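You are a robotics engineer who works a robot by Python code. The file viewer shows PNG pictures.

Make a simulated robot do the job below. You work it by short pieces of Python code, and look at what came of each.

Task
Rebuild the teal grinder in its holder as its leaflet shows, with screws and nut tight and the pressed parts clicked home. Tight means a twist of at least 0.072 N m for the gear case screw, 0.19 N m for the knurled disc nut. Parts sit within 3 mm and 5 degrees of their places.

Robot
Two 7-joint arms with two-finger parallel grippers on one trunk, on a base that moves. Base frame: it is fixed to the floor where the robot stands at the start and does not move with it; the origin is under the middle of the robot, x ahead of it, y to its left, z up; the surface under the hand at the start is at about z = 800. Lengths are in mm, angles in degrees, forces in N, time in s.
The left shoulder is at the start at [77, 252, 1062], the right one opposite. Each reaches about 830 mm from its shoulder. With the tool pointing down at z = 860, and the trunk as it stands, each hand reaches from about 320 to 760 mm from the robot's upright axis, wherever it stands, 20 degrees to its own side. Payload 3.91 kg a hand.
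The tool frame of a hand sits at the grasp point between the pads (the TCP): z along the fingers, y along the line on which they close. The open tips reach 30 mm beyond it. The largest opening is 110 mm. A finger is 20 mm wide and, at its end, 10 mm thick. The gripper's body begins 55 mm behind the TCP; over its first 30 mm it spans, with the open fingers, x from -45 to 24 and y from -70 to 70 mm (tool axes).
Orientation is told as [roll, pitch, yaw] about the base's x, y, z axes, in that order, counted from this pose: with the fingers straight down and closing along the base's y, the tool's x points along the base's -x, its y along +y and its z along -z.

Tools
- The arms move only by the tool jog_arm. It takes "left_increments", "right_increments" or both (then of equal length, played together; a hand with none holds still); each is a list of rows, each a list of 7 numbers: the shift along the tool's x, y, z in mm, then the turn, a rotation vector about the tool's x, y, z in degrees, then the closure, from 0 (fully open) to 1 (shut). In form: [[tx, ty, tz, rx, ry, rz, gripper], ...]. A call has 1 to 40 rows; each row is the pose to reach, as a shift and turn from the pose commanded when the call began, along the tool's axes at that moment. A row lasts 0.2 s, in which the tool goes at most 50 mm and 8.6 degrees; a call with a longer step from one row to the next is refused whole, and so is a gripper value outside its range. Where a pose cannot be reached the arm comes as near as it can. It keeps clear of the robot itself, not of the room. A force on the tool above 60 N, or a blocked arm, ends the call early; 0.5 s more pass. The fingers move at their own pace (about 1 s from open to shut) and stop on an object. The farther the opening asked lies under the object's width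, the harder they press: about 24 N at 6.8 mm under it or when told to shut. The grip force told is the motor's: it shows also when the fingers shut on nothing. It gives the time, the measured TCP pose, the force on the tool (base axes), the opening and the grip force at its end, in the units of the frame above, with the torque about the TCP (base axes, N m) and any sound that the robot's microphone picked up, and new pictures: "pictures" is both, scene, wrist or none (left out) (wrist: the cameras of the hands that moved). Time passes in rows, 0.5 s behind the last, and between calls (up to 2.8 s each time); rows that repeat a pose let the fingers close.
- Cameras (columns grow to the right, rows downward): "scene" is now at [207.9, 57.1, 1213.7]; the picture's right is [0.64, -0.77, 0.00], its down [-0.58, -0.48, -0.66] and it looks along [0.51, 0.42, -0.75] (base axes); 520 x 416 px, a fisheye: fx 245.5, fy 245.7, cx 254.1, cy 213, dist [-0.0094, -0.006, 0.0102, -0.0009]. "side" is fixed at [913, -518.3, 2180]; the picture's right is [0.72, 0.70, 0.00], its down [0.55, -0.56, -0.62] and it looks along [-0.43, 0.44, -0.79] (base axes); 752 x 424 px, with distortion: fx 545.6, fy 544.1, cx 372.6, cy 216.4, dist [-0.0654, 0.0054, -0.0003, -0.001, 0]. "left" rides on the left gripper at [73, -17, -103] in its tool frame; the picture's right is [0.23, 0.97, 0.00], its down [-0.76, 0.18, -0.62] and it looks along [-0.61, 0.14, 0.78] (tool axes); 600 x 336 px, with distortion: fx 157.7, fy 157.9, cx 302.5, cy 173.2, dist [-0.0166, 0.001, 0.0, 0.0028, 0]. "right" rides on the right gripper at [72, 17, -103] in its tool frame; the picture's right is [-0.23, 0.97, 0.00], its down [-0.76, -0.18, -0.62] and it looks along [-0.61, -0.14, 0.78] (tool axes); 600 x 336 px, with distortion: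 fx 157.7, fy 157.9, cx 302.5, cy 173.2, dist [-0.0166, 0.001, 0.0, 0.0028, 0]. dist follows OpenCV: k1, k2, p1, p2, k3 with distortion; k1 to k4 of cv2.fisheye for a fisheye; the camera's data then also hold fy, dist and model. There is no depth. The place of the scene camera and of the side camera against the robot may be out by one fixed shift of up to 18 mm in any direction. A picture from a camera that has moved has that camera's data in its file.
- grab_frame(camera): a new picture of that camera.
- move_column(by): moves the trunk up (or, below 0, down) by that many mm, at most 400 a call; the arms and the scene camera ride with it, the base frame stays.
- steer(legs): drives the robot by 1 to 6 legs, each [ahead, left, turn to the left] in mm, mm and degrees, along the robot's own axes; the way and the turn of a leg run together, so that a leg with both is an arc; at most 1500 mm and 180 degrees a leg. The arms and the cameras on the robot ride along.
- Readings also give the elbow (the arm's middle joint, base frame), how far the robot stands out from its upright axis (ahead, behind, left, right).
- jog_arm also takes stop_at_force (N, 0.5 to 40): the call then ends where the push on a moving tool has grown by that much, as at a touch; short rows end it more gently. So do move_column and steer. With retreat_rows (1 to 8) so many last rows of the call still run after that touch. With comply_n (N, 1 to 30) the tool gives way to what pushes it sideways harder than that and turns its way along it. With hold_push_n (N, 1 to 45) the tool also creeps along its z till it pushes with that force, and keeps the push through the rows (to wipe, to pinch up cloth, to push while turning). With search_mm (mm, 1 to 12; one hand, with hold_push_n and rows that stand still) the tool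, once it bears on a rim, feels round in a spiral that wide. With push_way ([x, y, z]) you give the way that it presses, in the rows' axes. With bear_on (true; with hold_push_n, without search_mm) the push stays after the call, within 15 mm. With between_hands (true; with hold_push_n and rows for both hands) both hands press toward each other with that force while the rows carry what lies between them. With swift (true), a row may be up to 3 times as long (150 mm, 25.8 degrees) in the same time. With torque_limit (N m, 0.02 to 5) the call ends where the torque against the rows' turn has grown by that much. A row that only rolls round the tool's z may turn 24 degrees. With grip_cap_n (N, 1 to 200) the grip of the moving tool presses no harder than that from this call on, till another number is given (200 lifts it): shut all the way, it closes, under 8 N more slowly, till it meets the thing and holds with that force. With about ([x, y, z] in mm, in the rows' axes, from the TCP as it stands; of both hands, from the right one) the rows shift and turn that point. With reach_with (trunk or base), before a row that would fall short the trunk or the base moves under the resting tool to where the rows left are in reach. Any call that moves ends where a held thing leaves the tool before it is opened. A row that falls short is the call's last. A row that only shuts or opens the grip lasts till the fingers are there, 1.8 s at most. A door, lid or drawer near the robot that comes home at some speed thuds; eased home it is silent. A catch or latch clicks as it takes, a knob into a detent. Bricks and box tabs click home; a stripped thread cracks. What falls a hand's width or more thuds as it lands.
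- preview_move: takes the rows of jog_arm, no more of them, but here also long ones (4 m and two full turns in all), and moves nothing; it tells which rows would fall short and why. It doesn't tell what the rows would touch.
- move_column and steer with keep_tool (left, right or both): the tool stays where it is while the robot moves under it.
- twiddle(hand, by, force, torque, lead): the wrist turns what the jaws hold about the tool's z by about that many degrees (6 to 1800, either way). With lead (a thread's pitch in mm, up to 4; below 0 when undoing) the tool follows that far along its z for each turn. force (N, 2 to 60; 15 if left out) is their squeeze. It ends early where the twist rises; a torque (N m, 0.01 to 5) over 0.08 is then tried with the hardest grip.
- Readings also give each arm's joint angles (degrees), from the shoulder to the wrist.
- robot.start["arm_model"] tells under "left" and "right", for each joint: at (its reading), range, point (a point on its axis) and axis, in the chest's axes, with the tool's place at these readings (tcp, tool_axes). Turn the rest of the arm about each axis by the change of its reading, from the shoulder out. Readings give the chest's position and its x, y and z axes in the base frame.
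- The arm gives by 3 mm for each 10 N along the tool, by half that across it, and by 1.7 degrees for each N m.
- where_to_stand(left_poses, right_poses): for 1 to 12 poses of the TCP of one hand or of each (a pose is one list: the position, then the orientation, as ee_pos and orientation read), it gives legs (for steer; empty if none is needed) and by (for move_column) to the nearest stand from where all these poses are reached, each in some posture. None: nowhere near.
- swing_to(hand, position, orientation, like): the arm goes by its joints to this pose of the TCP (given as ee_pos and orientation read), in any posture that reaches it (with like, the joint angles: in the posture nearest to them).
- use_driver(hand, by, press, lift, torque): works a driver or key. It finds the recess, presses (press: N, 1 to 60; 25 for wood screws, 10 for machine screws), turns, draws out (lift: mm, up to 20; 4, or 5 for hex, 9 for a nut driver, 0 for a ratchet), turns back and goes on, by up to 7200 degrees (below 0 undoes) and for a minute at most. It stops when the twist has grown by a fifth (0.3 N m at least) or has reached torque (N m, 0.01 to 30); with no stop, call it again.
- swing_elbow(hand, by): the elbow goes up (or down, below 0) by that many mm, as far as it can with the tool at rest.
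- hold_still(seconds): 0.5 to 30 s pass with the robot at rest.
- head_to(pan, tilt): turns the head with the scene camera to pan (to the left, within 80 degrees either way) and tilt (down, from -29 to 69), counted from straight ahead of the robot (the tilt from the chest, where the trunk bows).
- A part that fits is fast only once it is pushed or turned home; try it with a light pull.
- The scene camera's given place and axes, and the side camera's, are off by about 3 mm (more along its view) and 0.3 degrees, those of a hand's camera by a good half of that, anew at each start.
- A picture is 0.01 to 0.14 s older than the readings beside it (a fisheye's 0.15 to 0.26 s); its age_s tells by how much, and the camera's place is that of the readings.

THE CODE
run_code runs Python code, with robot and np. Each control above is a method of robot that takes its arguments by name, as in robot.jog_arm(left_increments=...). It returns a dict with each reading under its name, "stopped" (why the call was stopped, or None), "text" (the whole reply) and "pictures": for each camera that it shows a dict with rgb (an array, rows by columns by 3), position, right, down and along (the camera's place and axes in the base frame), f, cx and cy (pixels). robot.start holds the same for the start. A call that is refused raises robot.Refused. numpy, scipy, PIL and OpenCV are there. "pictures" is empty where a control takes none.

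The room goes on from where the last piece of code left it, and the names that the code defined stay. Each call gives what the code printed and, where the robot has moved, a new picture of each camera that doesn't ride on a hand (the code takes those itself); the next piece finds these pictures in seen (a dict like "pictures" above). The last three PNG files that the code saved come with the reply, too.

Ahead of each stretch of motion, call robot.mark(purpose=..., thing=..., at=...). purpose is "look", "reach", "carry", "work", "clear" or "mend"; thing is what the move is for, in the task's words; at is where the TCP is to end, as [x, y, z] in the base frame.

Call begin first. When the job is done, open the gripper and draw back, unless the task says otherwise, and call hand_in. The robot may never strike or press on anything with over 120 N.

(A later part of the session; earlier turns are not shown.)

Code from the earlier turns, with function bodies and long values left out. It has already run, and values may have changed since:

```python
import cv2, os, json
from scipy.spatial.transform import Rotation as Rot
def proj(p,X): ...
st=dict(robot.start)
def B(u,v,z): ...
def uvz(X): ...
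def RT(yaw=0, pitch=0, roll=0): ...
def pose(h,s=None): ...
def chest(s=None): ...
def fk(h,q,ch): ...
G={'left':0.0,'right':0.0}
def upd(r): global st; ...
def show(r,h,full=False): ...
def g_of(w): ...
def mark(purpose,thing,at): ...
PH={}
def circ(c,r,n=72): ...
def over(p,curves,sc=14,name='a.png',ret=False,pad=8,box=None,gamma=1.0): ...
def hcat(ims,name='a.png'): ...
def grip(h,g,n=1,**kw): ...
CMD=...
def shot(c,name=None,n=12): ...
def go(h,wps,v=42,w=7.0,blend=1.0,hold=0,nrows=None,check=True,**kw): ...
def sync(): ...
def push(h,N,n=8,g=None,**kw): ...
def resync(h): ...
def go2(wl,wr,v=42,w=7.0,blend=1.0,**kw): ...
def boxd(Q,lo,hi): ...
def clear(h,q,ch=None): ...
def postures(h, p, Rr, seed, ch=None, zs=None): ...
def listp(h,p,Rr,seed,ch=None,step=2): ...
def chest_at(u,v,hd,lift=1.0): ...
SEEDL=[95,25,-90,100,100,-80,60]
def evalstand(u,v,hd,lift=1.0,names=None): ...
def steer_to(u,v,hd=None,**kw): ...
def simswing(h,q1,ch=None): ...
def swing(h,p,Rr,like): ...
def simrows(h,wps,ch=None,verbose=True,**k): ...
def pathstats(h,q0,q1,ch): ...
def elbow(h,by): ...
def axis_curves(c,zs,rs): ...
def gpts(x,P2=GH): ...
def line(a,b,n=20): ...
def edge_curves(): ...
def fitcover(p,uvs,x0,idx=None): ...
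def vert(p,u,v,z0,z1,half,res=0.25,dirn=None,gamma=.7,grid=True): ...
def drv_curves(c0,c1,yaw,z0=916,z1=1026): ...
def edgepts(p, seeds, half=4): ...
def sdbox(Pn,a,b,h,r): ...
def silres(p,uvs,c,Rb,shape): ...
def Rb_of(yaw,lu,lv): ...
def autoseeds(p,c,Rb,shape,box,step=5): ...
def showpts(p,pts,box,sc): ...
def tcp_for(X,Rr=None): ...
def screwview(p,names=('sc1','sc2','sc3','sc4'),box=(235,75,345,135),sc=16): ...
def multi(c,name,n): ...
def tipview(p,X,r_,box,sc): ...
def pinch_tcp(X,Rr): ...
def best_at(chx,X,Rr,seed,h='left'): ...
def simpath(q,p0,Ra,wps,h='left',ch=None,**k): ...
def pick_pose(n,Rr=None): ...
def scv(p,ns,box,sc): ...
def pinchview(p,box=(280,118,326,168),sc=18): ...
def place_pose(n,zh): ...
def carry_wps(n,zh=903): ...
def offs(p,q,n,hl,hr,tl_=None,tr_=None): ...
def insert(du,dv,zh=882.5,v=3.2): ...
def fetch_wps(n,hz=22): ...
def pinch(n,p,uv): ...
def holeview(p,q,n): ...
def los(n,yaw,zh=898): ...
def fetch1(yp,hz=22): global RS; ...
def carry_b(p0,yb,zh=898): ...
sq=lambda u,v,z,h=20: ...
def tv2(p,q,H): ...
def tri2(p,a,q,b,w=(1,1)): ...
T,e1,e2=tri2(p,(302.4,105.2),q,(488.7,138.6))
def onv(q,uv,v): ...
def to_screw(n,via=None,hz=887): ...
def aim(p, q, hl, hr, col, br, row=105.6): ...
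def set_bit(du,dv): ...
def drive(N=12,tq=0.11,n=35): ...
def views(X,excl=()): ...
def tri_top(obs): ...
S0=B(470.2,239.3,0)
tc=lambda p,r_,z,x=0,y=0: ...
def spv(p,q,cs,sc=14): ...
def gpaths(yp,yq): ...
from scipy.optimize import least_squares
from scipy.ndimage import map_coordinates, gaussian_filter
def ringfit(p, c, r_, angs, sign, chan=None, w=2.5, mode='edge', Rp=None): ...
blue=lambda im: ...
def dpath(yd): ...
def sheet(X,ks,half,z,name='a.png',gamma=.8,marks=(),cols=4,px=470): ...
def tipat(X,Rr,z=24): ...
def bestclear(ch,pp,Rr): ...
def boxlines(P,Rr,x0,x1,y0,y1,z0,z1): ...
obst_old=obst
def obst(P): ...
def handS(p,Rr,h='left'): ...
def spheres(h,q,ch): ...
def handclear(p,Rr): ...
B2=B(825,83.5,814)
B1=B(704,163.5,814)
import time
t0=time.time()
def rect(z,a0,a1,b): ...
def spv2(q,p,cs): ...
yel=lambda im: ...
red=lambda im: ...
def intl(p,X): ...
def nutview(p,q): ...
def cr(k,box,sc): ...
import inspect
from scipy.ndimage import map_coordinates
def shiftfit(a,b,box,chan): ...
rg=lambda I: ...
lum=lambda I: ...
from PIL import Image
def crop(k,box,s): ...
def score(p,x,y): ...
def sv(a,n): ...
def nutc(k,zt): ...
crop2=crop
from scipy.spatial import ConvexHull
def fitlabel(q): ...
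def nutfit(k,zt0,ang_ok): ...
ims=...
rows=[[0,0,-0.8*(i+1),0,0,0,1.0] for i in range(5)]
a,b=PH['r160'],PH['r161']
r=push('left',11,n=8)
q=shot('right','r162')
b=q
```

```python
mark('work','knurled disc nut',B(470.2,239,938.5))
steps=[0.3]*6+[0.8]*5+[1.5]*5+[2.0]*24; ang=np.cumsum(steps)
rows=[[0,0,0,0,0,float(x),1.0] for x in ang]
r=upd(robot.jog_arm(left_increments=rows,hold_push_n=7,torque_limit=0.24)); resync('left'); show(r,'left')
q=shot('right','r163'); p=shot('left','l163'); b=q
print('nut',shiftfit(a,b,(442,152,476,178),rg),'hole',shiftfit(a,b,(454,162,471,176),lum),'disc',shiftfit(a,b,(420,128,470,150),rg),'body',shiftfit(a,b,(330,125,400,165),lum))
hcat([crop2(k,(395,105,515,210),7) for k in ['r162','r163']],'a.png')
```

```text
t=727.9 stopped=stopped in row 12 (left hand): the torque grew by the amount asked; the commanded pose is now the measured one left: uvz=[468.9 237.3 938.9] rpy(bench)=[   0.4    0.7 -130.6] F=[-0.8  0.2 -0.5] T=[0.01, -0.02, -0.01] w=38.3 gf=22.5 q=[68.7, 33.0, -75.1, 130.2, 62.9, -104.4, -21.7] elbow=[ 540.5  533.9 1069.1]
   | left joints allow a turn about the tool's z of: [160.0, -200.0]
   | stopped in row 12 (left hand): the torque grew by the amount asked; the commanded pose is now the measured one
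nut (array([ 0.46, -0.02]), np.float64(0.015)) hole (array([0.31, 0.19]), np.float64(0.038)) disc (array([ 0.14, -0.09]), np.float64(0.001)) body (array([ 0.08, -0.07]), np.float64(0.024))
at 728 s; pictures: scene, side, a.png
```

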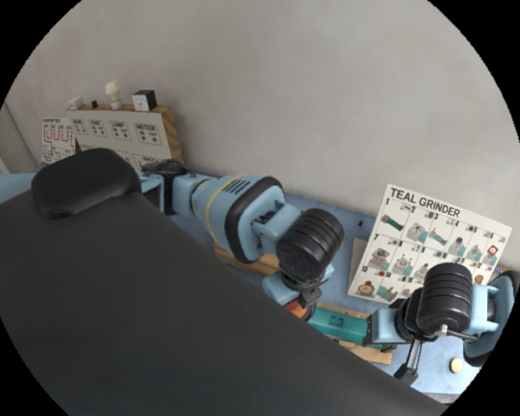

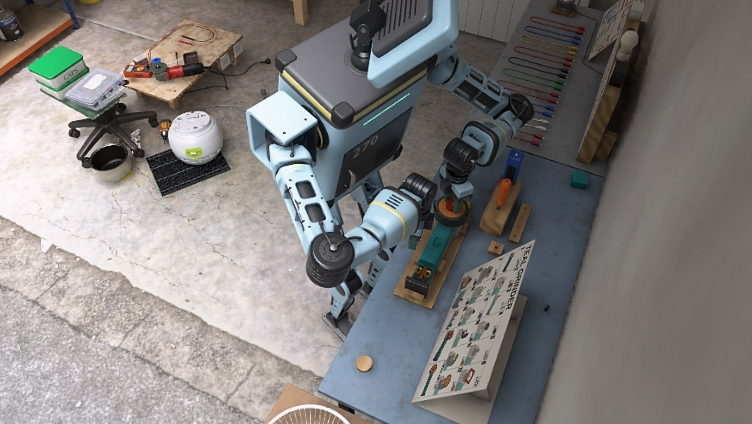

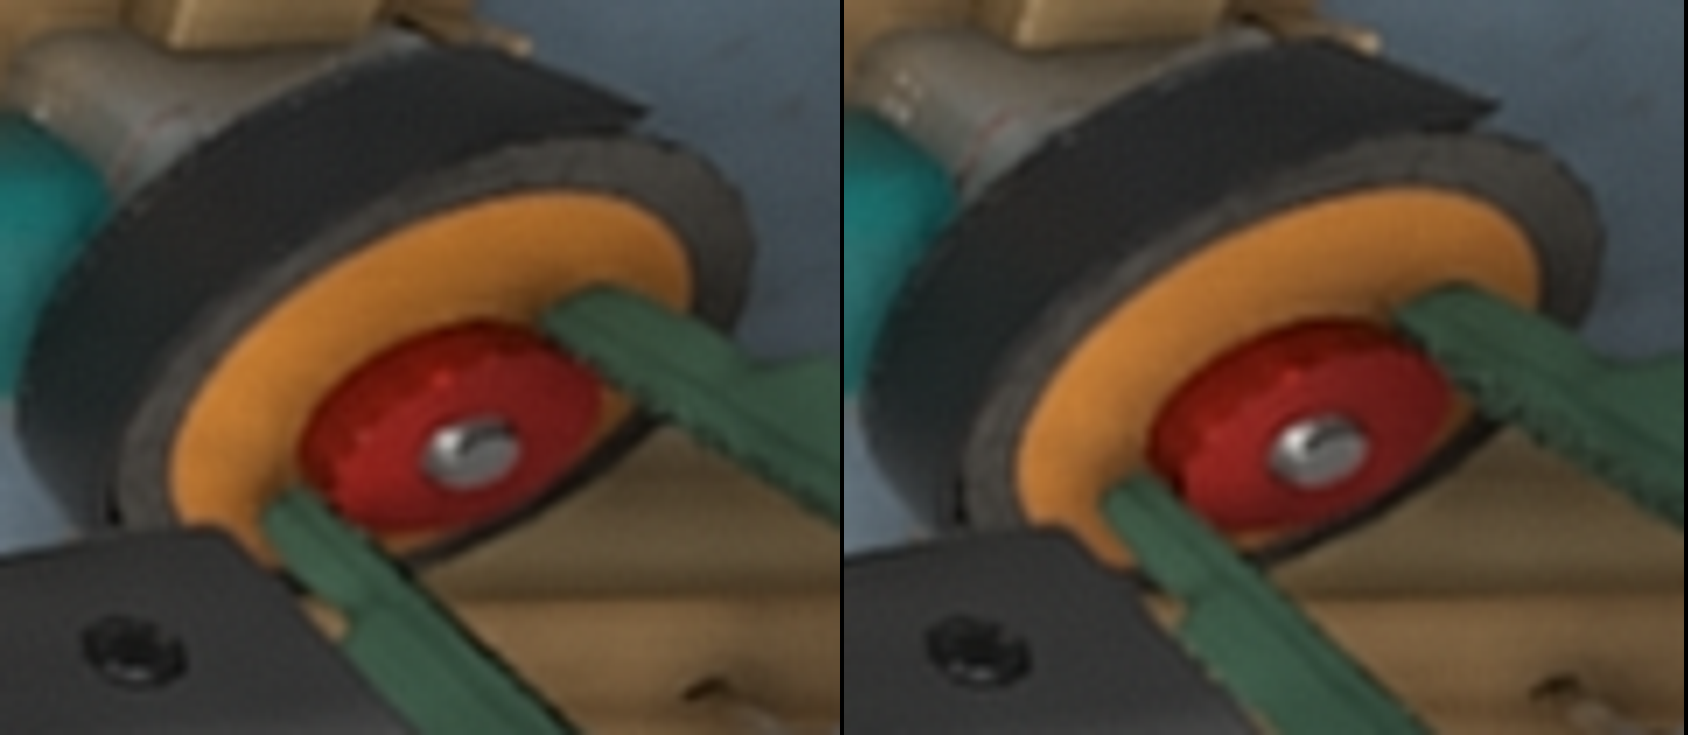

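```python
mark('work','knurled disc nut',B(470.2,239,938.5))
rows=[[0,0,0.3*(i+1),0,0,0.4*(i+1),1.0] for i in range(5)]; rows+= [rows[-1]]
r=upd(robot.jog_arm(left_increments=rows,torque_limit=0.33)); resync('left'); show(r,'left')
```

```text
t=729.9 stopped=None left: uvz=[469.  237.3 938.8] rpy(bench)=[   0.4    0.4 -131.7] F=[-2.5 -0.9  3.3] T=[0.0, 0.06, 0.3] w=38.3 gf=22.2 q=[71.8, 33.8, -78.2, 130.1, 64.6, -101.5, -21.7] elbow=[ 547.4  529.5 1082.1]
   | left joints allow a turn about the tool's z of: [160.0, -200.0]
at 730 s; pictures: scene, side
```

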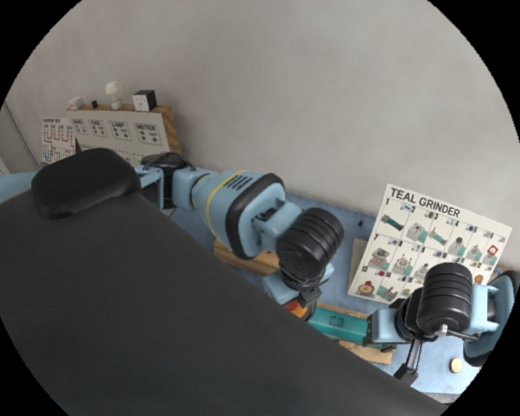

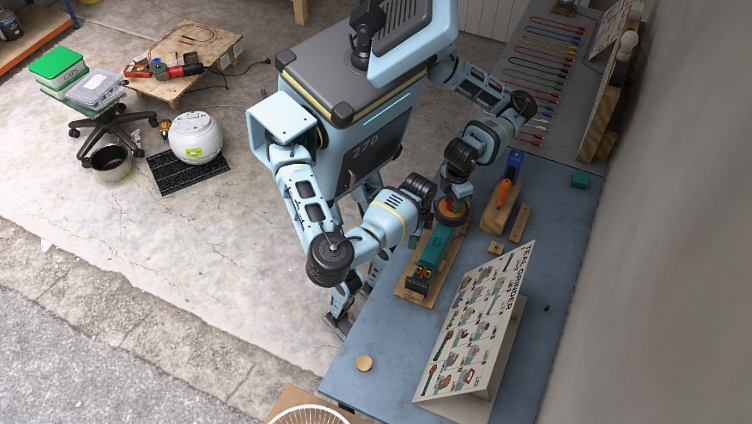

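```python
mark('clear','knurled disc nut',B(470.2,239,938.5))
grip('left',g_of(50)); sync()
print(SEEDL)
```

```text
t=730.9 stopped=None left: uvz=[471.4 238.1 938. ] rpy(bench)=[   0.4    0.6 -132.3] F=[-0.   0.5 -0.9] T=[-0.02, 0.02, 0.02] w=50.6 gf=0.1 q=[71.7, 33.8, -78.4, 130.1, 64.2, -101.5, -22.2] elbow=[ 547.4  529.5 1082.1]
   | left joints allow a turn about the tool's z of: [160.0, -200.0]
[95, 25, -90, 100, 100, -80, 60]
at 731 s; pictures: scene, side
```

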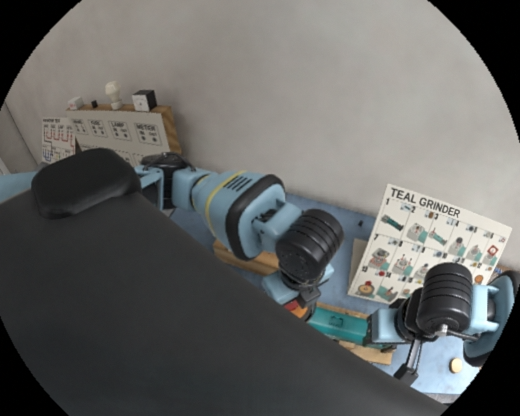

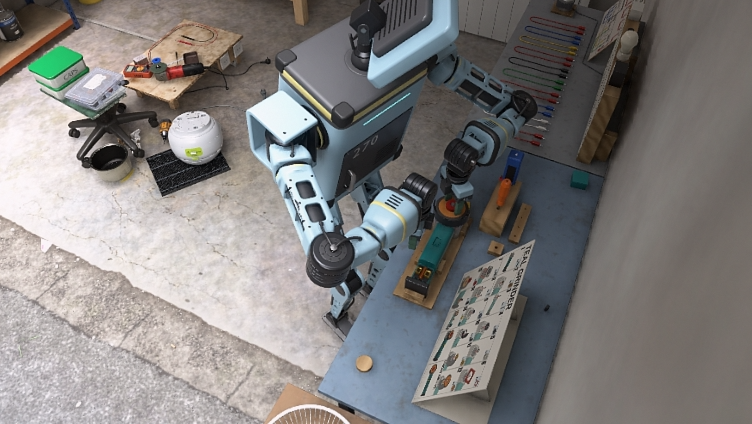

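```python
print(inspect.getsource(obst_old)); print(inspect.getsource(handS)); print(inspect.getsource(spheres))
print(uvz(B1),uvz(B2))
def T(u,v,z,Rr,zt=24): return (tipat(B(u,v,z),Rr,zt),Rr)
TP={'b1':T(704,163.5,820,RT(-87,-15)),'b2a':T(825,83.5,820,RT(-19.3,-8,0)),'b2b':T(825,83.5,820,RT(-19.3,-15,-10)),
 'p1':T(455,16.5,870,RT(-90,-15)),'p2a':T(484,16.5,870,RT(0,-8)),'p2b':T(484,16.5,870,RT(0,-15,-10)),
 'sl':T(496,345,813,RT(-90),22),'sl0':T(496,345,813,RT(0),22),'fr':T(470,123,875,RT(-90),22),'cap':T(804.5,607,826,RT(8),16),'pc':T(470,10,880,RT(0),16)}
import time; t0=time.time()
for stand in [(149,232.6,-19.2),(170,200,-20),(170,200,-35),(170,160,-19),(170,160,-35),(165,250,-50),(165,200,-50)]:
    ch=chest_at(*stand); print(stand)
    print('   ',{k:bestclear(ch,*v) for k,v in TP.items()})
print(time.time()-t0)
```

```text
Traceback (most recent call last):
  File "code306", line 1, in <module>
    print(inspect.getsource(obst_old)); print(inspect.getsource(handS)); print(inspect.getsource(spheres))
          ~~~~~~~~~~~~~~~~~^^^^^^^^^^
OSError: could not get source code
at 731 s; pictures: none, as the robot has not moved
```

```python
print(uvz(B1),uvz(B2))
def TT(u,v,z,Rr,zt=24): return (tipat(B(u,v,z),Rr,zt),Rr)
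TP={'b1':TT(704,163.5,820,RT(-87,-15)),'b2a':TT(825,83.5,820,RT(-19.3,-8,0)),'b2b':TT(825,83.5,820,RT(-19.3,-15,-10)),
 'p1':TT(455,16.5,870,RT(-90,-15)),'p2a':TT(484,16.5,870,RT(0,-8)),'p2b':TT(484,16.5,870,RT(0,-15,-10)),
 'sl':TT(496,345,813,RT(-90),22),'sl0':TT(496,345,813,RT(0),22),'fr':TT(470,123,875,RT(-90),22),'cap':TT(804.5,607,826,RT(8),16),'pc':TT(470,10,880,RT(0),16)}
import time; t0=time.time()
for stand in [(149,232.6,-19.2),(170,200,-20),(170,200,-35),(170,160,-19),(170,160,-35),(165,250,-50),(165,200,-50)]:
    ch=chest_at(*stand); print(stand)
    print('   ',{k:bestclear(ch,*v) for k,v in TP.items()})
print(time.time()-t0)
```

```text
[704.  163.5 814. ] [825.   83.5 814. ]
(149, 232.6, -19.2)
    {'b1': (45, 'bloc', 1149, 1246, 74), 'b2a': None, 'b2b': None, 'p1': (122, 'leaf', 941, 1335, 97), 'p2a': (120, 'leaf', 967, 1299, 85), 'p2b': (131, 'leaf', 943, 1312, 95), 'sl': (15, 'bloc', 924, 1246, 127), 'sl0': (23, 'bloc', 926, 1033, 127), 'fr': (114, 'leaf', 982, 1358, 107), 'cap': (16, 'wall', 1018, 1214, 53), 'pc': (120, 'leaf', 986, 1298, 81)}
(170, 200, -20)
    {'b1': (45, 'bloc', 969, 1258, 85), 'b2a': None, 'b2b': (21, 'leaf', 1043, 1147, 41), 'p1': (122, 'leaf', 925, 1352, 107), 'p2a': (120, 'leaf', 984, 1326, 95), 'p2b': (131, 'leaf', 926, 1335, 105), 'sl': (15, 'bloc', 925, 1078, 133), 'sl0': (23, 'bloc', 925, 1035, 133), 'fr': (114, 'leaf', 1120, 1365, 116), 'cap': (16, 'wall', 1004, 1214, 59), 'pc': (120, 'leaf', 986, 1325, 93)}
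(170, 200, -35)
    {'b1': (45, 'bloc', 1134, 1258, 101), 'b2a': (4, 'leaf', 1104, 1142, 60), 'b2b': (21, 'leaf', 1115, 1236, 70), 'p1': (122, 'leaf', 909, 1347, 119), 'p2a': (120, 'leaf', 1090, 1348, 108), 'p2b': (131, 'leaf', 911, 1343, 116), 'sl': (15, 'bloc', 965, 1060, 142), 'sl0': (23, 'bloc', 958, 1051, 142), 'fr': (114, 'leaf', 1125, 1345, 128), 'cap': (16, 'wall', 1065, 1207, 72), 'pc': (120, 'leaf', 1088, 1352, 106)}
(170, 160, -19)
    {'b1': (45, 'bloc', 962, 1260, 88), 'b2a': (-17, 'leaf', 1111, 1120, 32), 'b2b': (21, 'leaf', 1105, 1154, 49), 'p1': (122, 'leaf', 915, 1359, 114), 'p2a': (120, 'leaf', 983, 1344, 103), 'p2b': (131, 'leaf', 916, 1352, 112), 'sl': (15, 'bloc', 925, 1223, 134), 'sl0': (23, 'bloc', 925, 1115, 134), 'fr': (114, 'leaf', 1120, 1358, 122), 'cap': (16, 'wall', 1022, 1211, 51), 'pc': (120, 'leaf', 982, 1349, 101)}
(170, 160, -35)
    {'b1': (45, 'bloc', 1145, 1254, 104), 'b2a': (5, 'leaf', 1106, 1127, 67), 'b2b': (21, 'leaf', 1121, 1242, 76), 'p1': (122, 'leaf', 906, 1336, 126), 'p2a': (120, 'leaf', 1087, 1353, 116), 'p2b': (131, 'leaf', 937, 1314, 124), 'sl': (15, 'bloc', 1039, 1143, 142), 'sl0': (23, 'bloc', 1028, 1114, 142), 'fr': (114, 'leaf', 1127, 1323, 134), 'cap': (16, 'wall', 1094, 1215, 66), 'pc': (120, 'leaf', 1086, 1350, 114)}
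(165, 250, -50)
    {'b1': (45, 'bloc', 1100, 1246, 108), 'b2a': (11, 'leaf', 1097, 1137, 71), 'b2b': (21, 'leaf', 1096, 1244, 81), 'p1': (122, 'leaf', 907, 1333, 121), 'p2a': (120, 'leaf', 1065, 1340, 110), 'p2b': (131, 'leaf', 1080, 1316, 118), 'sl': None, 'sl0': None, 'fr': (114, 'leaf', 1103, 1324, 130), 'cap': (16, 'wall', 1005, 1238, 83), 'pc': (120, 'leaf', 1065, 1340, 108)}
(165, 200, -50)
    {'b1': (45, 'bloc', 1126, 1235, 113), 'b2a': (11, 'leaf', 1088, 1127, 80), 'b2b': (21, 'leaf', 1094, 1245, 87), 'p1': (122, 'leaf', 907, 1319, 130), 'p2a': (120, 'leaf', 1063, 1339, 120), 'p2b': (131, 'leaf', 1076, 1276, 128), 'sl': None, 'sl0': None, 'fr': (114, 'leaf', 1083, 1304, 139), 'cap': (16, 'wall', 1010, 1232, 76), 'pc': (120, 'leaf', 1063, 1340, 119)}
8.961553812026978
at 731 s; pictures: none, as the robot has not moved
```

```python
for stand in [(170,200,-30),(170,200,-37),(170,240,-37),(170,280,-37),(170,160,-42),(165,250,-50),(160,250,-60)]:
    ch=chest_at(*stand); print(stand,'sl',bestclear(ch,*TP['sl']))
    for ro in(0,-3,-6):
        print('    roll',ro,[(pi,bestclear(ch,*TT(825,83.5,820,RT(-19.3,pi,ro)))) for pi in(-7,-9,-11,-13)])
print([(pi,ro,handclear(*TT(825,83.5,820,RT(-19.3,pi,ro)))) for ro in(0,-3,-6) for pi in(-7,-9,-11,-13)])
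```

```text
(170, 200, -30) sl (15, 'bloc', 934, 1060, 139)
    roll 0 [(-7, (-3, 'leaf', 1089, 1136, 48)), (-9, (0, 'leaf', 1086, 1103, 51)), (-11, (-2, 'leaf', 1101, 1119, 55)), (-13, (-3, 'leaf', 1099, 1119, 57))]
    roll -3 [(-7, (8, 'leaf', 1102, 1134, 49)), (-9, (9, 'leaf', 1100, 1100, 53)), (-11, (7, 'leaf', 1117, 1117, 56)), (-13, (7, 'leaf', 1116, 1116, 58))]
    roll -6 [(-7, (11, 'wall', 1116, 1192, 50)), (-9, (14, 'leaf', 1115, 1182, 54)), (-11, (17, 'leaf', 1114, 1114, 56)), (-13, (14, 'leaf', 1114, 1153, 59))]
(170, 200, -37) sl (15, 'bloc', 980, 1078, 142)
    roll 0 [(-7, (6, 'leaf', 1106, 1125, 62)), (-9, (5, 'leaf', 1105, 1105, 64)), (-11, (3, 'leaf', 1104, 1104, 67)), (-13, (1, 'leaf', 1104, 1125, 69))]
    roll -3 [(-7, (12, 'wall', 1104, 1180, 63)), (-9, (13, 'leaf', 1103, 1123, 65)), (-11, (12, 'blue', 1103, 1103, 68)), (-13, (8, 'leaf', 1102, 1165, 70))]
    roll -6 [(-7, (11, 'wall', 1102, 1232, 63)), (-9, (14, 'leaf', 1121, 1235, 66)), (-11, (17, 'wall', 1121, 1182, 68)), (-13, (14, 'leaf', 1121, 1202, 70))]
(170, 240, -37) sl (15, 'bloc', 937, 1014, 141)
    roll 0 [(-7, (4, 'leaf', 1105, 1122, 52)), (-9, (3, 'leaf', 1104, 1122, 55)), (-11, (2, 'leaf', 1103, 1103, 58)), (-13, (1, 'leaf', 1102, 1102, 61))]
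    roll -3 [(-7, (12, 'wall', 1103, 1155, 54)), (-9, (12, 'leaf', 1120, 1139, 57)), (-11, (11, 'leaf', 1120, 1120, 59)), (-13, (8, 'leaf', 1120, 1159, 62))]
    roll -6 [(-7, (11, 'wall', 1118, 1218, 55)), (-9, (14, 'leaf', 1118, 1216, 58)), (-11, (17, 'wall', 1118, 1174, 60)), (-13, (14, 'leaf', 1117, 1194, 63))]
(170, 280, -37) sl (15, 'bloc', 926, 988, 138)
    roll 0 [(-7, (-2, 'leaf', 1098, 1134, 38)), (-9, (1, 'leaf', 1094, 1107, 43)), (-11, (-1, 'leaf', 1090, 1120, 46)), (-13, (-1, 'leaf', 1103, 1103, 50))]
    roll -3 [(-7, (10, 'leaf', 1107, 1133, 41)), (-9, (10, 'leaf', 1104, 1119, 45)), (-11, (9, 'leaf', 1102, 1118, 48)), (-13, (8, 'leaf', 1118, 1118, 51))]
    roll -6 [(-7, (11, 'wall', 1104, 1190, 43)), (-9, (14, 'wall', 1117, 1186, 47)), (-11, (17, 'wall', 1116, 1149, 50)), (-13, (14, 'leaf', 1115, 1182, 53))]
(170, 160, -42) sl None
    roll 0 [(-7, (10, 'leaf', 1097, 1137, 76)), (-9, (7, 'leaf', 1097, 1117, 78)), (-11, (5, 'leaf', 1097, 1097, 80)), (-13, (3, 'leaf', 1097, 1118, 82))]
    roll -3 [(-7, (12, 'wall', 1096, 1231, 77)), (-9, (15, 'leaf', 1117, 1137, 79)), (-11, (13, 'leaf', 1117, 1137, 81)), (-13, (8, 'leaf', 1097, 1197, 83))]
    roll -6 [(-7, (11, 'wall', 1115, 1244, 77)), (-9, (14, 'wall', 1116, 1247, 79)), (-11, (17, 'wall', 1116, 1213, 81)), (-13, (14, 'leaf', 1117, 1234, 83))]
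(165, 250, -50) sl None
    roll 0 [(-7, (12, 'leaf', 1097, 1155, 70)), (-9, (10, 'leaf', 1097, 1097, 73)), (-11, (8, 'leaf', 1097, 1097, 75)), (-13, (4, 'leaf', 1097, 1138, 77))]
    roll -3 [(-7, (12, 'wall', 1097, 1240, 71)), (-9, (15, 'leaf', 1097, 1193, 73)), (-11, (13, 'leaf', 1097, 1175, 75)), (-13, (8, 'leaf', 1097, 1214, 77))]
    roll -6 [(-7, (11, 'wall', 1096, 1239, 72)), (-9, (14, 'wall', 1096, 1242, 74)), (-11, (17, 'wall', 1096, 1229, 76)), (-13, (14, 'leaf', 1096, 1245, 78))]
(160, 250, -60) sl None
    roll 0 [(-7, (14, 'leaf', 1089, 1188, 81)), (-9, (12, 'leaf', 1090, 1127, 83)), (-11, (9, 'leaf', 1091, 1144, 85)), (-13, (4, 'leaf', 1071, 1190, 87))]
    roll -3 [(-7, (12, 'wall', 1091, 1244, 82)), (-9, (15, 'leaf', 1092, 1237, 84)), (-11, (13, 'leaf', 1094, 1221, 86)), (-13, (8, 'leaf', 1074, 1245, 87))]
    roll -6 [(-7, (11, 'wall', 1093, 1243, 82)), (-9, (14, 'wall', 1095, 1244, 84)), (-11, (17, 'wall', 1097, 1244, 86)), (-13, (14, 'leaf', 1099, 1243, 88))]
[(-7, 0, (14, 'wall', 'lug')), (-9, 0, (15, 'leaflet', 'wrist')), (-11, 0, (9, 'leaflet', 'wrist')), (-13, 0, (4, 'leaflet', 'wrist')), (-7, -3, (12, 'wall', 'lug')), (-9, -3, (15, 'wall', 'lug')), (-11, -3, (13, 'leaflet', 'wrist')), (-13, -3, (8, 'leaflet', 'wrist')), (-7, -6, (11, 'wall', 'lug')), (-9, -6, (14, 'wall', 'lug')), (-11, -6, (17, 'wall', 'lug')), (-13, -6, (14, 'leaflet', 'wrist'))]
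at 731 s; pictures: none, as the robot has not moved
```

```python
Rb1=RT(-87,-15); Pb1=tipat(B(704,163.5,820),Rb1,24); print(uvz(Pb1))
pre1=Pb1+[0,0,45]
wl=[(B(472,238,985),RT(-128),g_of(40)),(B(600,205,1000),RT(-105,-6),g_of(24)),(B(690,180,960),RT(-88,-14),g_of(22)),(pre1,Rb1,g_of(22))]
q=np.array(st['left_joint angles'])
print(simpath(q,*CMD['left'],wl))
for q0 in postures('left',*pose('left'),q)[::2]:
    print(int(fk('left',q0,chest())[2][3][2]),simpath(q0,*CMD['left'],wl+[(Pb1,Rb1,0)]))
```

```text
[703.7 169.7 843.2]
(array([ 70.88028743,  25.67897855, -64.81172216,  79.4806044 ,
        64.76854529, -78.86476281, -21.91137027]), (-10, 'blue', 'fore', (np.float64(704.0), np.float64(170.0), np.float64(888.0))), np.float64(0.2), 1071)
1389 (array([ 108.04346269,   15.2704116 , -138.80269446,   74.46165249,
        120.48947767,  -32.1930372 ,  -26.23451664]), (41, 'leaflet', 'lug', (np.float64(698.0), np.float64(174.0), np.float64(916.0))), np.float64(0.2), 1231)
1328 (array([ 102.74617894,   20.00790517, -127.50611006,   74.45925982,
        107.01035362,  -39.02603861,  -21.08234018]), (41, 'leaflet', 'lug', (np.float64(698.0), np.float64(174.0), np.float64(916.0))), np.float64(0.3), 1206)
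1257 (array([  94.53147233,   24.37327462, -112.1061909 ,   74.45635417,
         93.47484012,  -48.32424371,  -18.65701374]), (25, 'blue', 'fore', (np.float64(704.0), np.float64(170.0), np.float64(843.0))), np.float64(0.3), 1168)
1184 (array([ 84.29362475,  26.55381323, -94.37496605,  74.45364652,
        81.07658491, -58.54293035, -19.26502863]), (1, 'blue', 'fore', (np.float64(704.0), np.float64(170.0), np.float64(843.0))), np.float64(0.3), 1124)
1114 (array([ 73.26625106,  25.67932468, -75.56155377,  74.45155071,
        69.07898261, -68.89146912, -22.33835364]), (-25, 'blue', 'fore', (np.float64(704.0), np.float64(170.0), np.float64(843.0))), np.float64(0.2), 1078)
1048 (array([ 62.95573111,  21.50919581, -56.92780981,  74.45036089,
        56.66310094, -78.79769014, -27.61408627]), (-44, 'blue', 'fore', (np.float64(704.0), np.float64(170.0), np.float64(843.0))), np.float64(0.2), 1034)
at 731 s; pictures: none, as the robot has not moved
```

```python
def simswing(h,qa,qb,ch=None,n=12):
    ch=ch or chest()
    for t in np.linspace(0,1,n):
        q_=np.array(qa)*(1-t)+np.array(qb)*t; p_,R_,pts,_=fk(h,q_,ch); print(round(t,2),uvz(p_).round(0),int(pts[3][2]),clear(h,q_,ch))
up=(B(474,238,990),RT(-126),g_of(24))
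qa,w_,e_,ez=simpath(q,*CMD['left'],[up]); print(qa.round(),w_,ez)
pre1=Pb1+[0,0,60]
fam=postures('left',pre1,Rb1,qa); print([(int(fk('left',x,chest())[2][3][2]),clear('left',x)[0]) for x in fam])
qb=min(fam,key=lambda x:abs(fk('left',x,chest())[2][3][2]-1230)); print(qb.round())
simswing('left',qa,qb)
print(simpath(qb,pre1,Rb1,[(Pb1,Rb1,0)]))
print(simpath(np.array(st['right_joint angles']),*CMD['right'],[(B(400,-150,978),RT(-5),G['right'])],h='right'))
```

```text
[  76.   33.  -72.  132.   73. -107.  -14.] (38, 'blue', 'fore', (np.float64(472.0), np.float64(238.0), np.float64(941.0))) 1100
[(1294, (41, 'leaflet', 'lug')), (1287, (41, 'leaflet', 'lug')), (1271, (41, 'leaflet', 'lug')), (1251, (41, 'leaflet', 'lug')), (1229, (41, 'leaflet', 'lug')), (1204, (41, 'leaflet', 'lug')), (1179, (41, 'leaflet', 'lug')), (1153, (39, 'blue', 'fore')), (1127, (26, 'blue', 'fore')), (1101, (12, 'blue', 'fore')), (1076, (-2, 'blue', 'fore')), (1052, (-14, 'blue', 'fore')), (1031, (-29, 'blue', 'fore')), (1012, (-36, 'blue', 'fore')), (997, (-22, 'blue', 'fore')), (986, (-18, 'orange', 'fore')), (980, (-15, 'orange', 'fore')), (978, (-6, 'orange', 'fore')), (980, (4, 'orange', 'fore')), (987, (15, 'orange', 'fore')), (996, (25, 'orange', 'fore'))]
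[ 106.   25. -120.   81.  102.  -47.  -17.]
0.0 [474. 238. 990.] 1100 [(50, 'blue', 'elbow'), (109, 'orange', 'fore')]
0.09 [477. 224. 977.] 1110 [(51, 'blue', 'elbow'), (97, 'orange', 'cam')]
0.18 [482. 212. 964.] 1120 [(54, 'blue', 'elbow'), (83, 'orange', 'cam')]
0.27 [490. 201. 952.] 1131 [(54, 'blue', 'fore'), (70, 'orange', 'cam')]
0.36 [501. 191. 940.] 1142 [(54, 'blue', 'fore'), (57, 'orange', 'cam')]
0.45 [517. 182. 928.] 1154 [(46, 'orange', 'cam'), (55, 'blue', 'fore')]
0.55 [536. 175. 917.] 1166 [(35, 'orange', 'cam'), (57, 'blue', 'fore')]
0.64 [561. 170. 908.] 1178 [(28, 'orange', 'cam'), (53, 'leaflet', 'body')]
0.73 [590. 166. 901.] 1190 [(24, 'orange', 'cam'), (41, 'leaflet', 'body')]
0.82 [623. 165. 898.] 1203 [(27, 'orange', 'cam'), (38, 'leaflet', 'lug')]
0.91 [662. 166. 898.] 1216 [(30, 'leaflet', 'lug'), (38, 'orange', 'cam')]
1.0 [704. 170. 903.] 1229 [(41, 'leaflet', 'lug'), (56, 'orange', 'cam')]
(array([  99.49850406,   22.11069077, -121.19553549,   74.52694123,
        100.9114761 ,  -42.86704933,  -19.55702101]), (35, 'blue', 'fore', (np.float64(704.0), np.float64(170.0), np.float64(843.0))), np.float64(0.2), 1190)
(array([  98.70886383,   63.99758709,  -96.30134557,  126.48430677,
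        -98.56392151,   82.49308369, -130.97101171]), (199, 'leafback', 'lug', (np.float64(420.0), np.float64(42.0), np.float64(964.0))), np.float64(0.2), 1212)
at 731 s; pictures: none, as the robot has not moved
```

```python
mark('reach','brush',Pb1)
go2([(B(471.5,238,975),RT(-131),g_of(48)),(B(510,228,1000),RT(-120,-3),g_of(30))],[(B(400,-150,978),RT(-5),G['right'])])
elbow('left',170)
q=np.array(st['left_joint angles'])
pre1=Pb1+[0,0,50]
wl=[(B(610,200,1000),RT(-102,-8),g_of(24)),(B(692,180,960),RT(-88,-14),g_of(22)),(pre1,Rb1,g_of(22))]
print(simpath(q,*CMD['left'],wl+[(Pb1,Rb1,0)]))
p=shot('left','l165'); Image.fromarray(p['rgb']).resize((1500,840),Image.LANCZOS).save('a.png')
```

```text
t=733.1 stopped=None left: uvz=[ 509.1  226.9 1000.1] rpy(bench)=[  -0.3   -3.1 -120.1] F=[-0.7  0.9 -0.1] T=[0.0, 0.02, 0.01] w=30.9 gf=0.1 q=[79.9, 34.8, -72.3, 125.7, 76.8, -101.1, -14.6] elbow=[ 563.9  531.2 1122.1]
   | left joints allow a turn about the tool's z of: [160.0, -190.0]
   | right joints allow a turn about the tool's z of: [300.0, -40.0]
    err [-0.9 -1.1  0.1] 7 rows
t=733.1 stopped=None right: uvz=[ 399.3 -151.6  978.4] rpy(bench)=[ 0.1 -0.1 -5. ] F=[0.2 0.2 0.6] T=[-0.02, -0.01, 0.02] w=32.7 gf=0.0 q=[98.5, 64.2, -96.3, 126.3, -98.7, 82.3, -131.3] elbow=[ 157.1 -342.9 1210.3]
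   | left joints allow a turn about the tool's z of: [160.0, -190.0]
   | right joints allow a turn about the tool's z of: [300.0, -40.0]
    err [-0.7 -1.6  0.4] 7 rows
t=734.9 stopped=None left: uvz=[508.2 227.9 999.1] rpy(bench)=[-1.000e-01 -2.900e+00 -1.201e+02] F=[ 0.  -0.9 -0.1] T=[0.04, -0.01, 0.0] w=30.9 gf=0.0 q=[117.5, 33.2, -113.3, 125.8, 90.9, -67.8, -11.0] elbow=[ 579.9  521.5 1289.3]
[(90, 'blue', 'cam'), (101, 'orange', 'cam')]
(array([  94.38245006,   23.99329283, -112.42681863,   73.89008278,
         93.89897883,  -48.07461638,  -18.96424806]), (25, 'blue', 'fore', (np.float64(704.0), np.float64(170.0), np.float64(843.0))), np.float64(0.3), 1169)
at 735 s; pictures: scene, side, a.png
```

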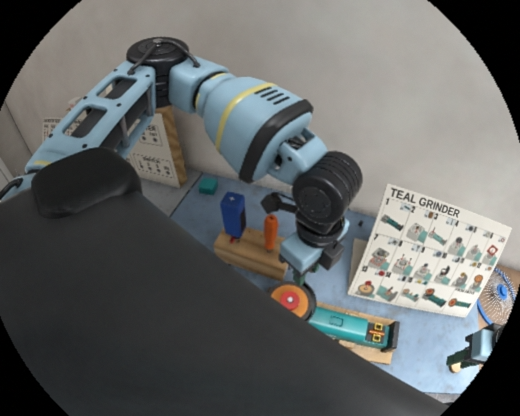

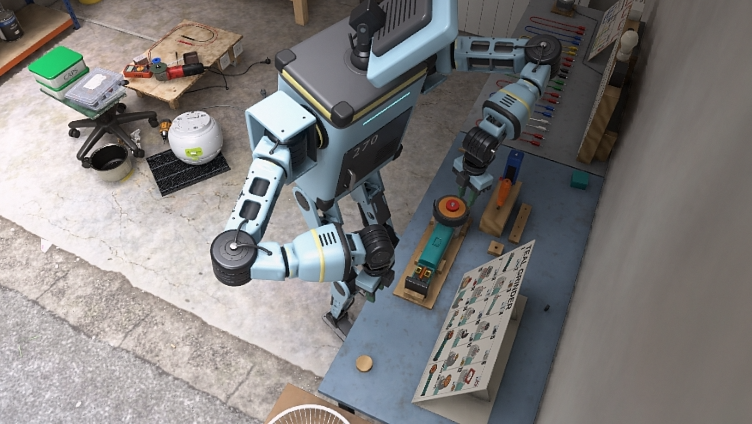

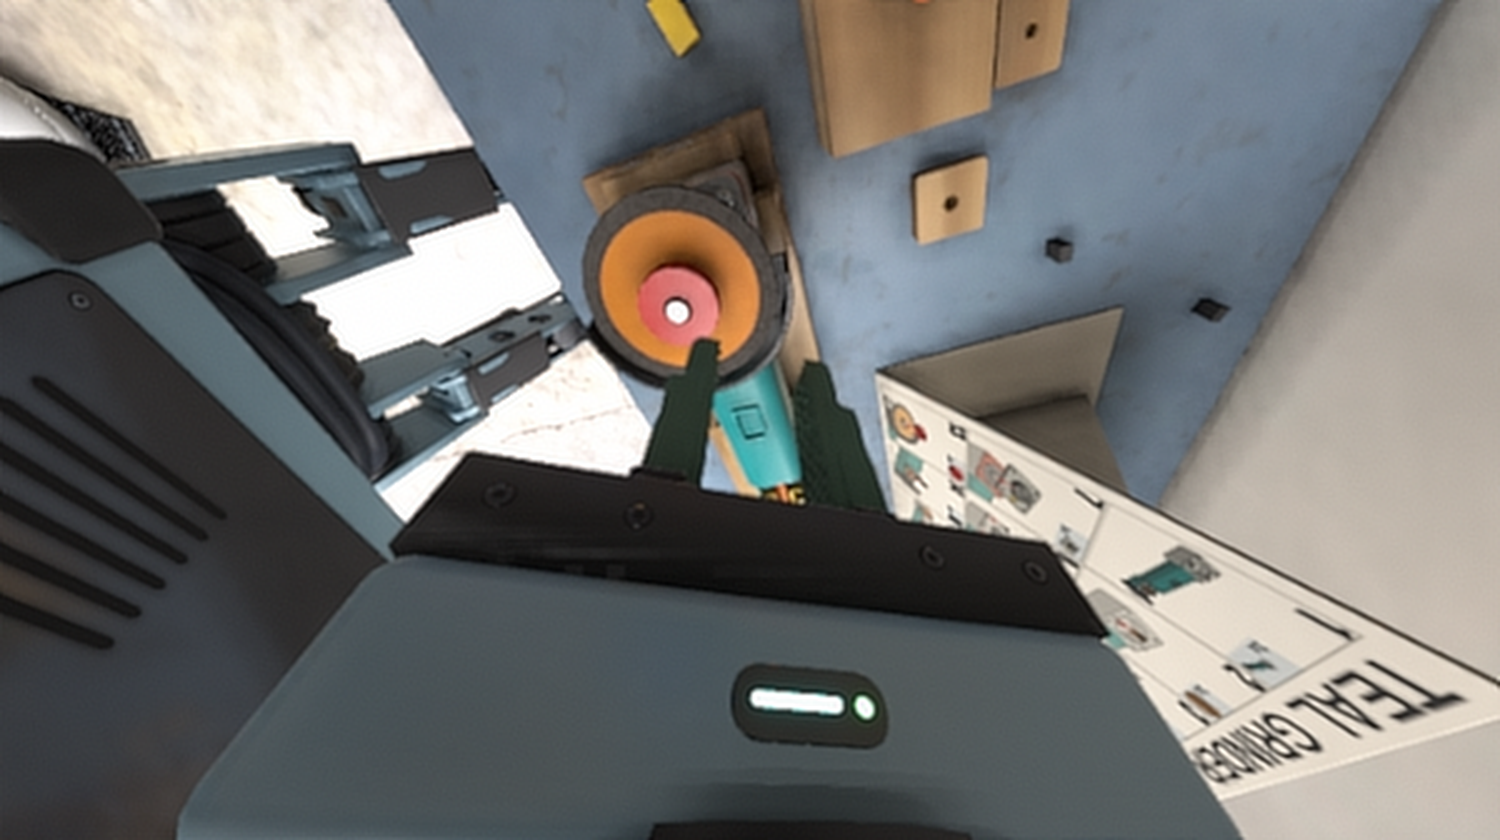

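```python
go('left',wl)
print(clear('left',st['left_joint angles']))
p=shot('left','l166'); Image.fromarray(p['rgb']).resize((1500,840),Image.LANCZOS).save('a.png')
def boxc(u,v,z0,z1,a,b,yaw):
    e1=B(np.cos(np.radians(yaw)),np.sin(np.radians(yaw)),0); e2=B(-np.sin(np.radians(yaw)),np.cos(np.radians(yaw)),0); c=B(u,v,0)
    K=[c+sa*a/2*e1+sb*b/2*e2 for sa,sb in((1,1),(1,-1),(-1,-1),(-1,1),(1,1))]
    return [np.array([k+[0,0,z1] for k in K]),np.array([k+[0,0,z0] for k in K])]
hcat([over(p,boxc(704,163.5,800,820,11.5,7.5,93),None,ret=True,gamma=.6),over(p,boxc(825,83.5,800,820,11.5,7.5,70.7),None,ret=True,gamma=.6)],'b.png')
```

```text
t=737.2 stopped=None left: uvz=[703.  169.2 894. ] rpy(bench)=[  0.1 -14.9 -87.4] F=[-0.1  0.  -0.8] T=[-0.01, -0.01, 0.0] w=22.7 gf=0.1 q=[100.0, 26.8, -111.1, 80.0, 94.7, -52.4, -16.6] elbow=[ 590.4  481.3 1197.3]
   | left joints allow a turn about the tool's z of: [150.0, -190.0]
    err [-0.7 -0.5  0.8] [ 0.13 -0.05 -0.37] 9 rows
[(44, 'leaflet', 'lug'), (54, 'blue', 'fore')]
at 737 s; pictures: scene, side, a.png, b.png
```

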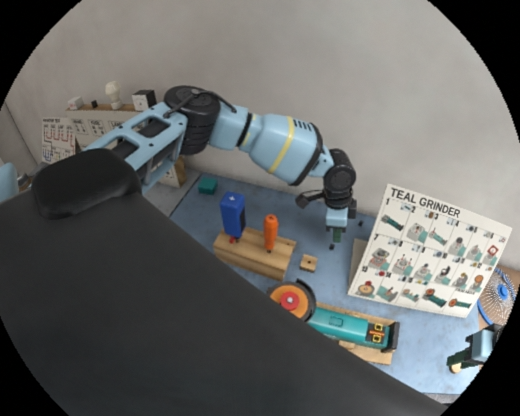

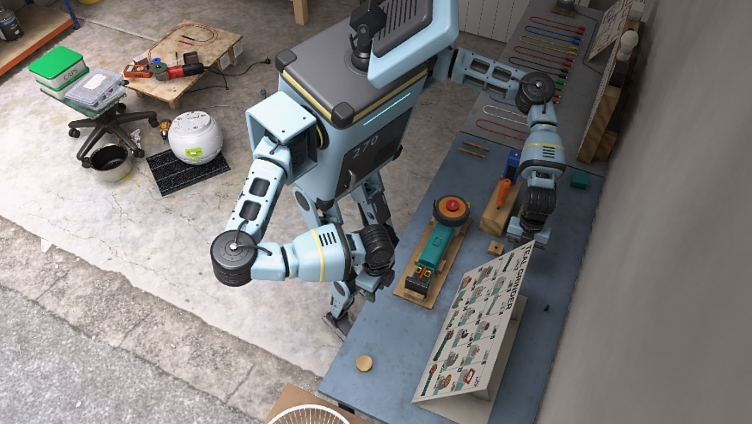

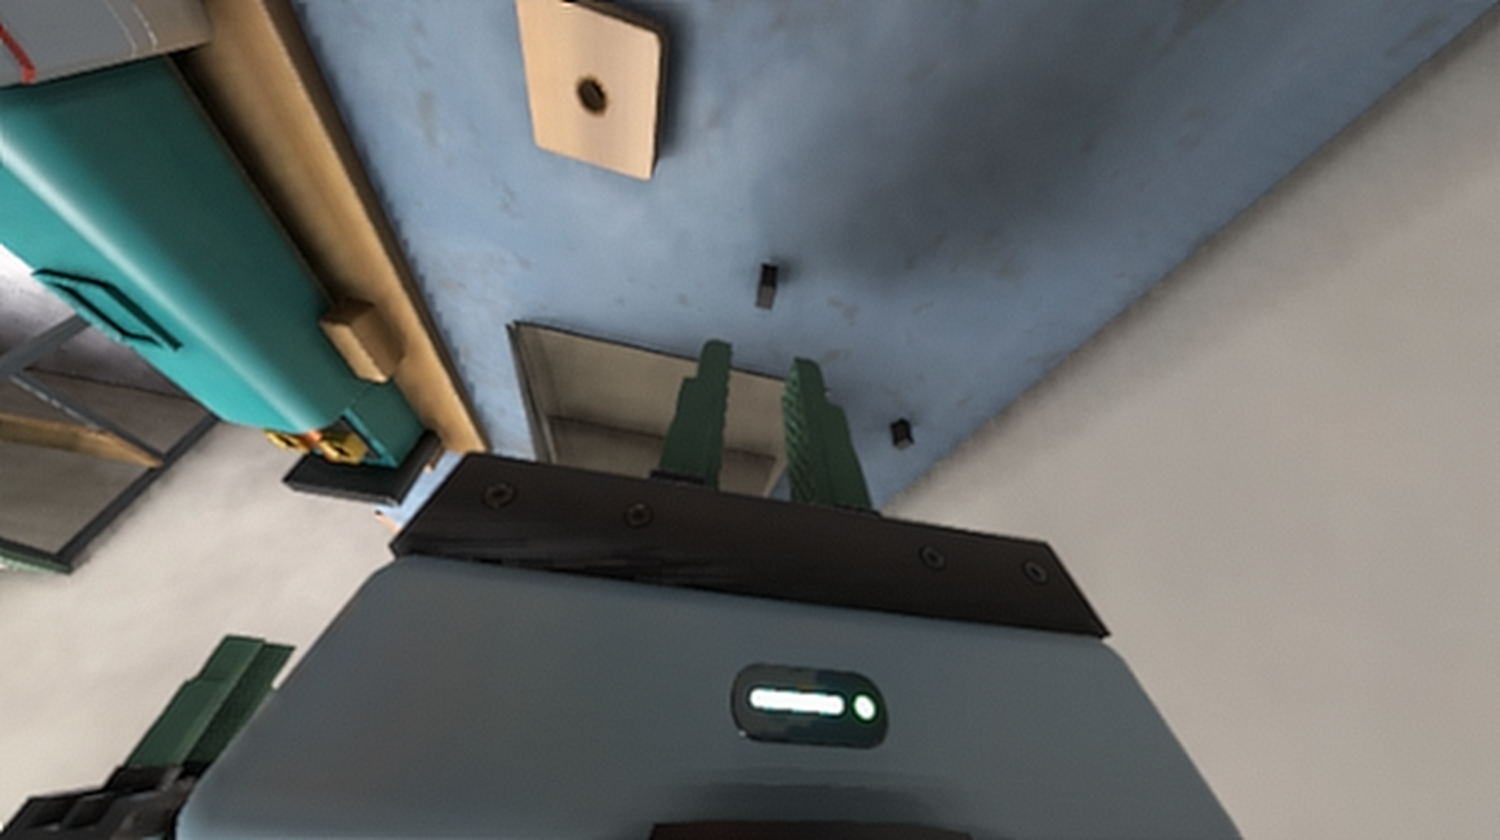

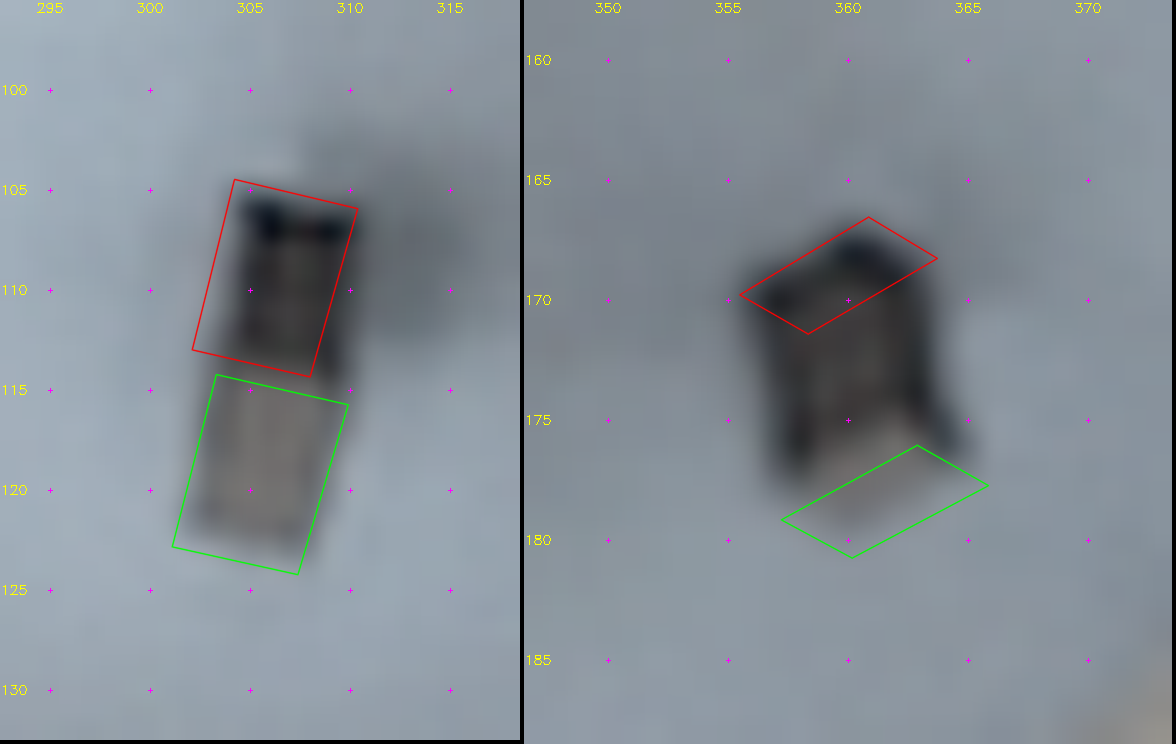

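```python
def boxfaces(c,Rb,dims):
    # c: centre, Rb: axes (columns), dims
    F=[]
    for ax in range(3):
        o=[i for i in range(3) if i!=ax]
        for s in(1,-1):
            n=Rb[:,ax]*s; cc=c+n*dims[ax]/2
            F.append((n,cc,np.array([cc+Rb[:,o[0]]*dims[o[0]]/2*a+Rb[:,o[1]]*dims[o[1]]/2*b for a,b in((1,1),(1,-1),(-1,-1),(-1,1))])))
    return F
def polymask(uv,box,S=4):
    x0,y0,x1,y1=box; yy,xx=np.mgrid[0:(y1-y0)*S,0:(x1-x0)*S]; X=x0-.5+(xx+.5)/S; Y=y0-.5+(yy+.5)/S
    ar=np.sum(uv[:,0]*np.roll(uv[:,1],-1)-uv[:,1]*np.roll(uv[:,0],-1)); sg=np.sign(ar); m=np.ones(X.shape)
    for a,b in zip(uv,np.roll(uv,-1,0)):
        e=b-a; L=np.linalg.norm(e)+1e-9; d=sg*(e[0]*(Y-a[1])-e[1]*(X-a[0]))/L; m=np.minimum(m,np.clip(d*S+.5,0,1))
    return m
def down(m,sig,S=4):
    m=gaussian_filter(m,sig*S); return m.reshape(m.shape[0]//S,S,-1,S).mean((1,3))
def boxres(p,c,Rb,dims,box,sig=.6,ret=False,wmask=None):
    x0,y0,x1,y1=box; I=p.get('fl',p['rgb']).astype(float)[y0:y1,x0:x1]; cam=np.array(p['position'])
    Ms=[down(polymask(proj(p,P),box),sig) for n,cc,P in boxfaces(c,Rb,dims) if n@(cam-cc)>0]
    bg=np.clip(1-sum(Ms),0,1); yy,xx=np.mgrid[0:1:(y1-y0)*1j,0:1:(x1-x0)*1j]
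    A=np.stack([m.ravel() for m in Ms]+[(bg*t).ravel() for t in(1,xx,yy,xx*yy,xx*xx,yy*yy)],1); Y=I.reshape(-1,3)
    W=np.ones(len(A)) if wmask is None else wmask.ravel()
    co=np.linalg.lstsq(np.vstack([A*W[:,None],1e-3*np.eye(A.shape[1])]),np.vstack([Y*W[:,None],np.zeros((A.shape[1],3))]),rcond=None)[0]
    if ret: return I,(A@co).reshape(I.shape)
    return ((A@co-Y)*W[:,None]).ravel()
def Rz_(yaw): return Rot.from_euler('z',yaw+19,degrees=True).as_matrix()
def fitbox(keys,x0,fixd=None,pad=3,z0=800):
    def geo(x):
        d=np.array(x[3:6]) if fixd is None else np.array(fixd); return B(x[0],x[1],z0+d[2]/2),Rz_(x[2]),d
    boxes={}
    for k in keys:
        uv=np.vstack([proj(PH[k],f[2]) for f in boxfaces(*geo(x0))]); boxes[k]=(*np.floor(uv.min(0)-pad).astype(int),*np.ceil(uv.max(0)+pad+1).astype(int))
    def res(x):
        o=[]
        for i,k in enumerate(keys):
            c,Rb,d=geo(x)
            if i: c=c+B(x[4+2*i],x[5+2*i],0)
            o.append(boxres(PH[k],c,Rb,d,boxes[k]))
        return np.concatenate(o+[np.array(x[6:])*8]+([np.array(x[3:6])-fixd] if fixd is not None else []))
    f=least_squares(res,list(x0)+[0,0]*(len(keys)-1),diff_step=None,x_scale=1,jac='3-point',loss='soft_l1',f_scale=6)
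    print(keys,f.x.round(2),'rms',np.std(f.fun).round(2))
    ims=[]
    for i,k in enumerate(keys):
        c,Rb,d=geo(f.x)
        if i: c=c+B(f.x[4+2*i],f.x[5+2*i],0)
        I,M=boxres(PH[k],c,Rb,d,boxes[k],ret=True); ims.append(cv2.resize(np.clip(np.vstack([I,M]),0,255).astype(np.uint8),None,fx=16,fy=16,interpolation=cv2.INTER_CUBIC))
    return f.x,ims
x1,i1=fitbox(['l166','l165'],[704.3,163.5,93,11,7.5,18.5])
x2,i2=fitbox(['l166','l165'],[824.5,83.5,70.7,11,7.5,18.5])
hcat(i1+i2,'a.png')
```

```text
['l166', 'l165'] [7.0466e+02 1.6376e+02 9.3330e+01 1.0960e+01 7.5600e+00 1.8540e+01
 4.0000e-01 1.3000e+00] rms 6.99
['l166', 'l165'] [8.2387e+02 8.4160e+01 6.6830e+01 1.1140e+01 7.3800e+00 1.8570e+01
 2.7000e-01 1.4900e+00] rms 4.09
at 737 s; pictures: a.png
```

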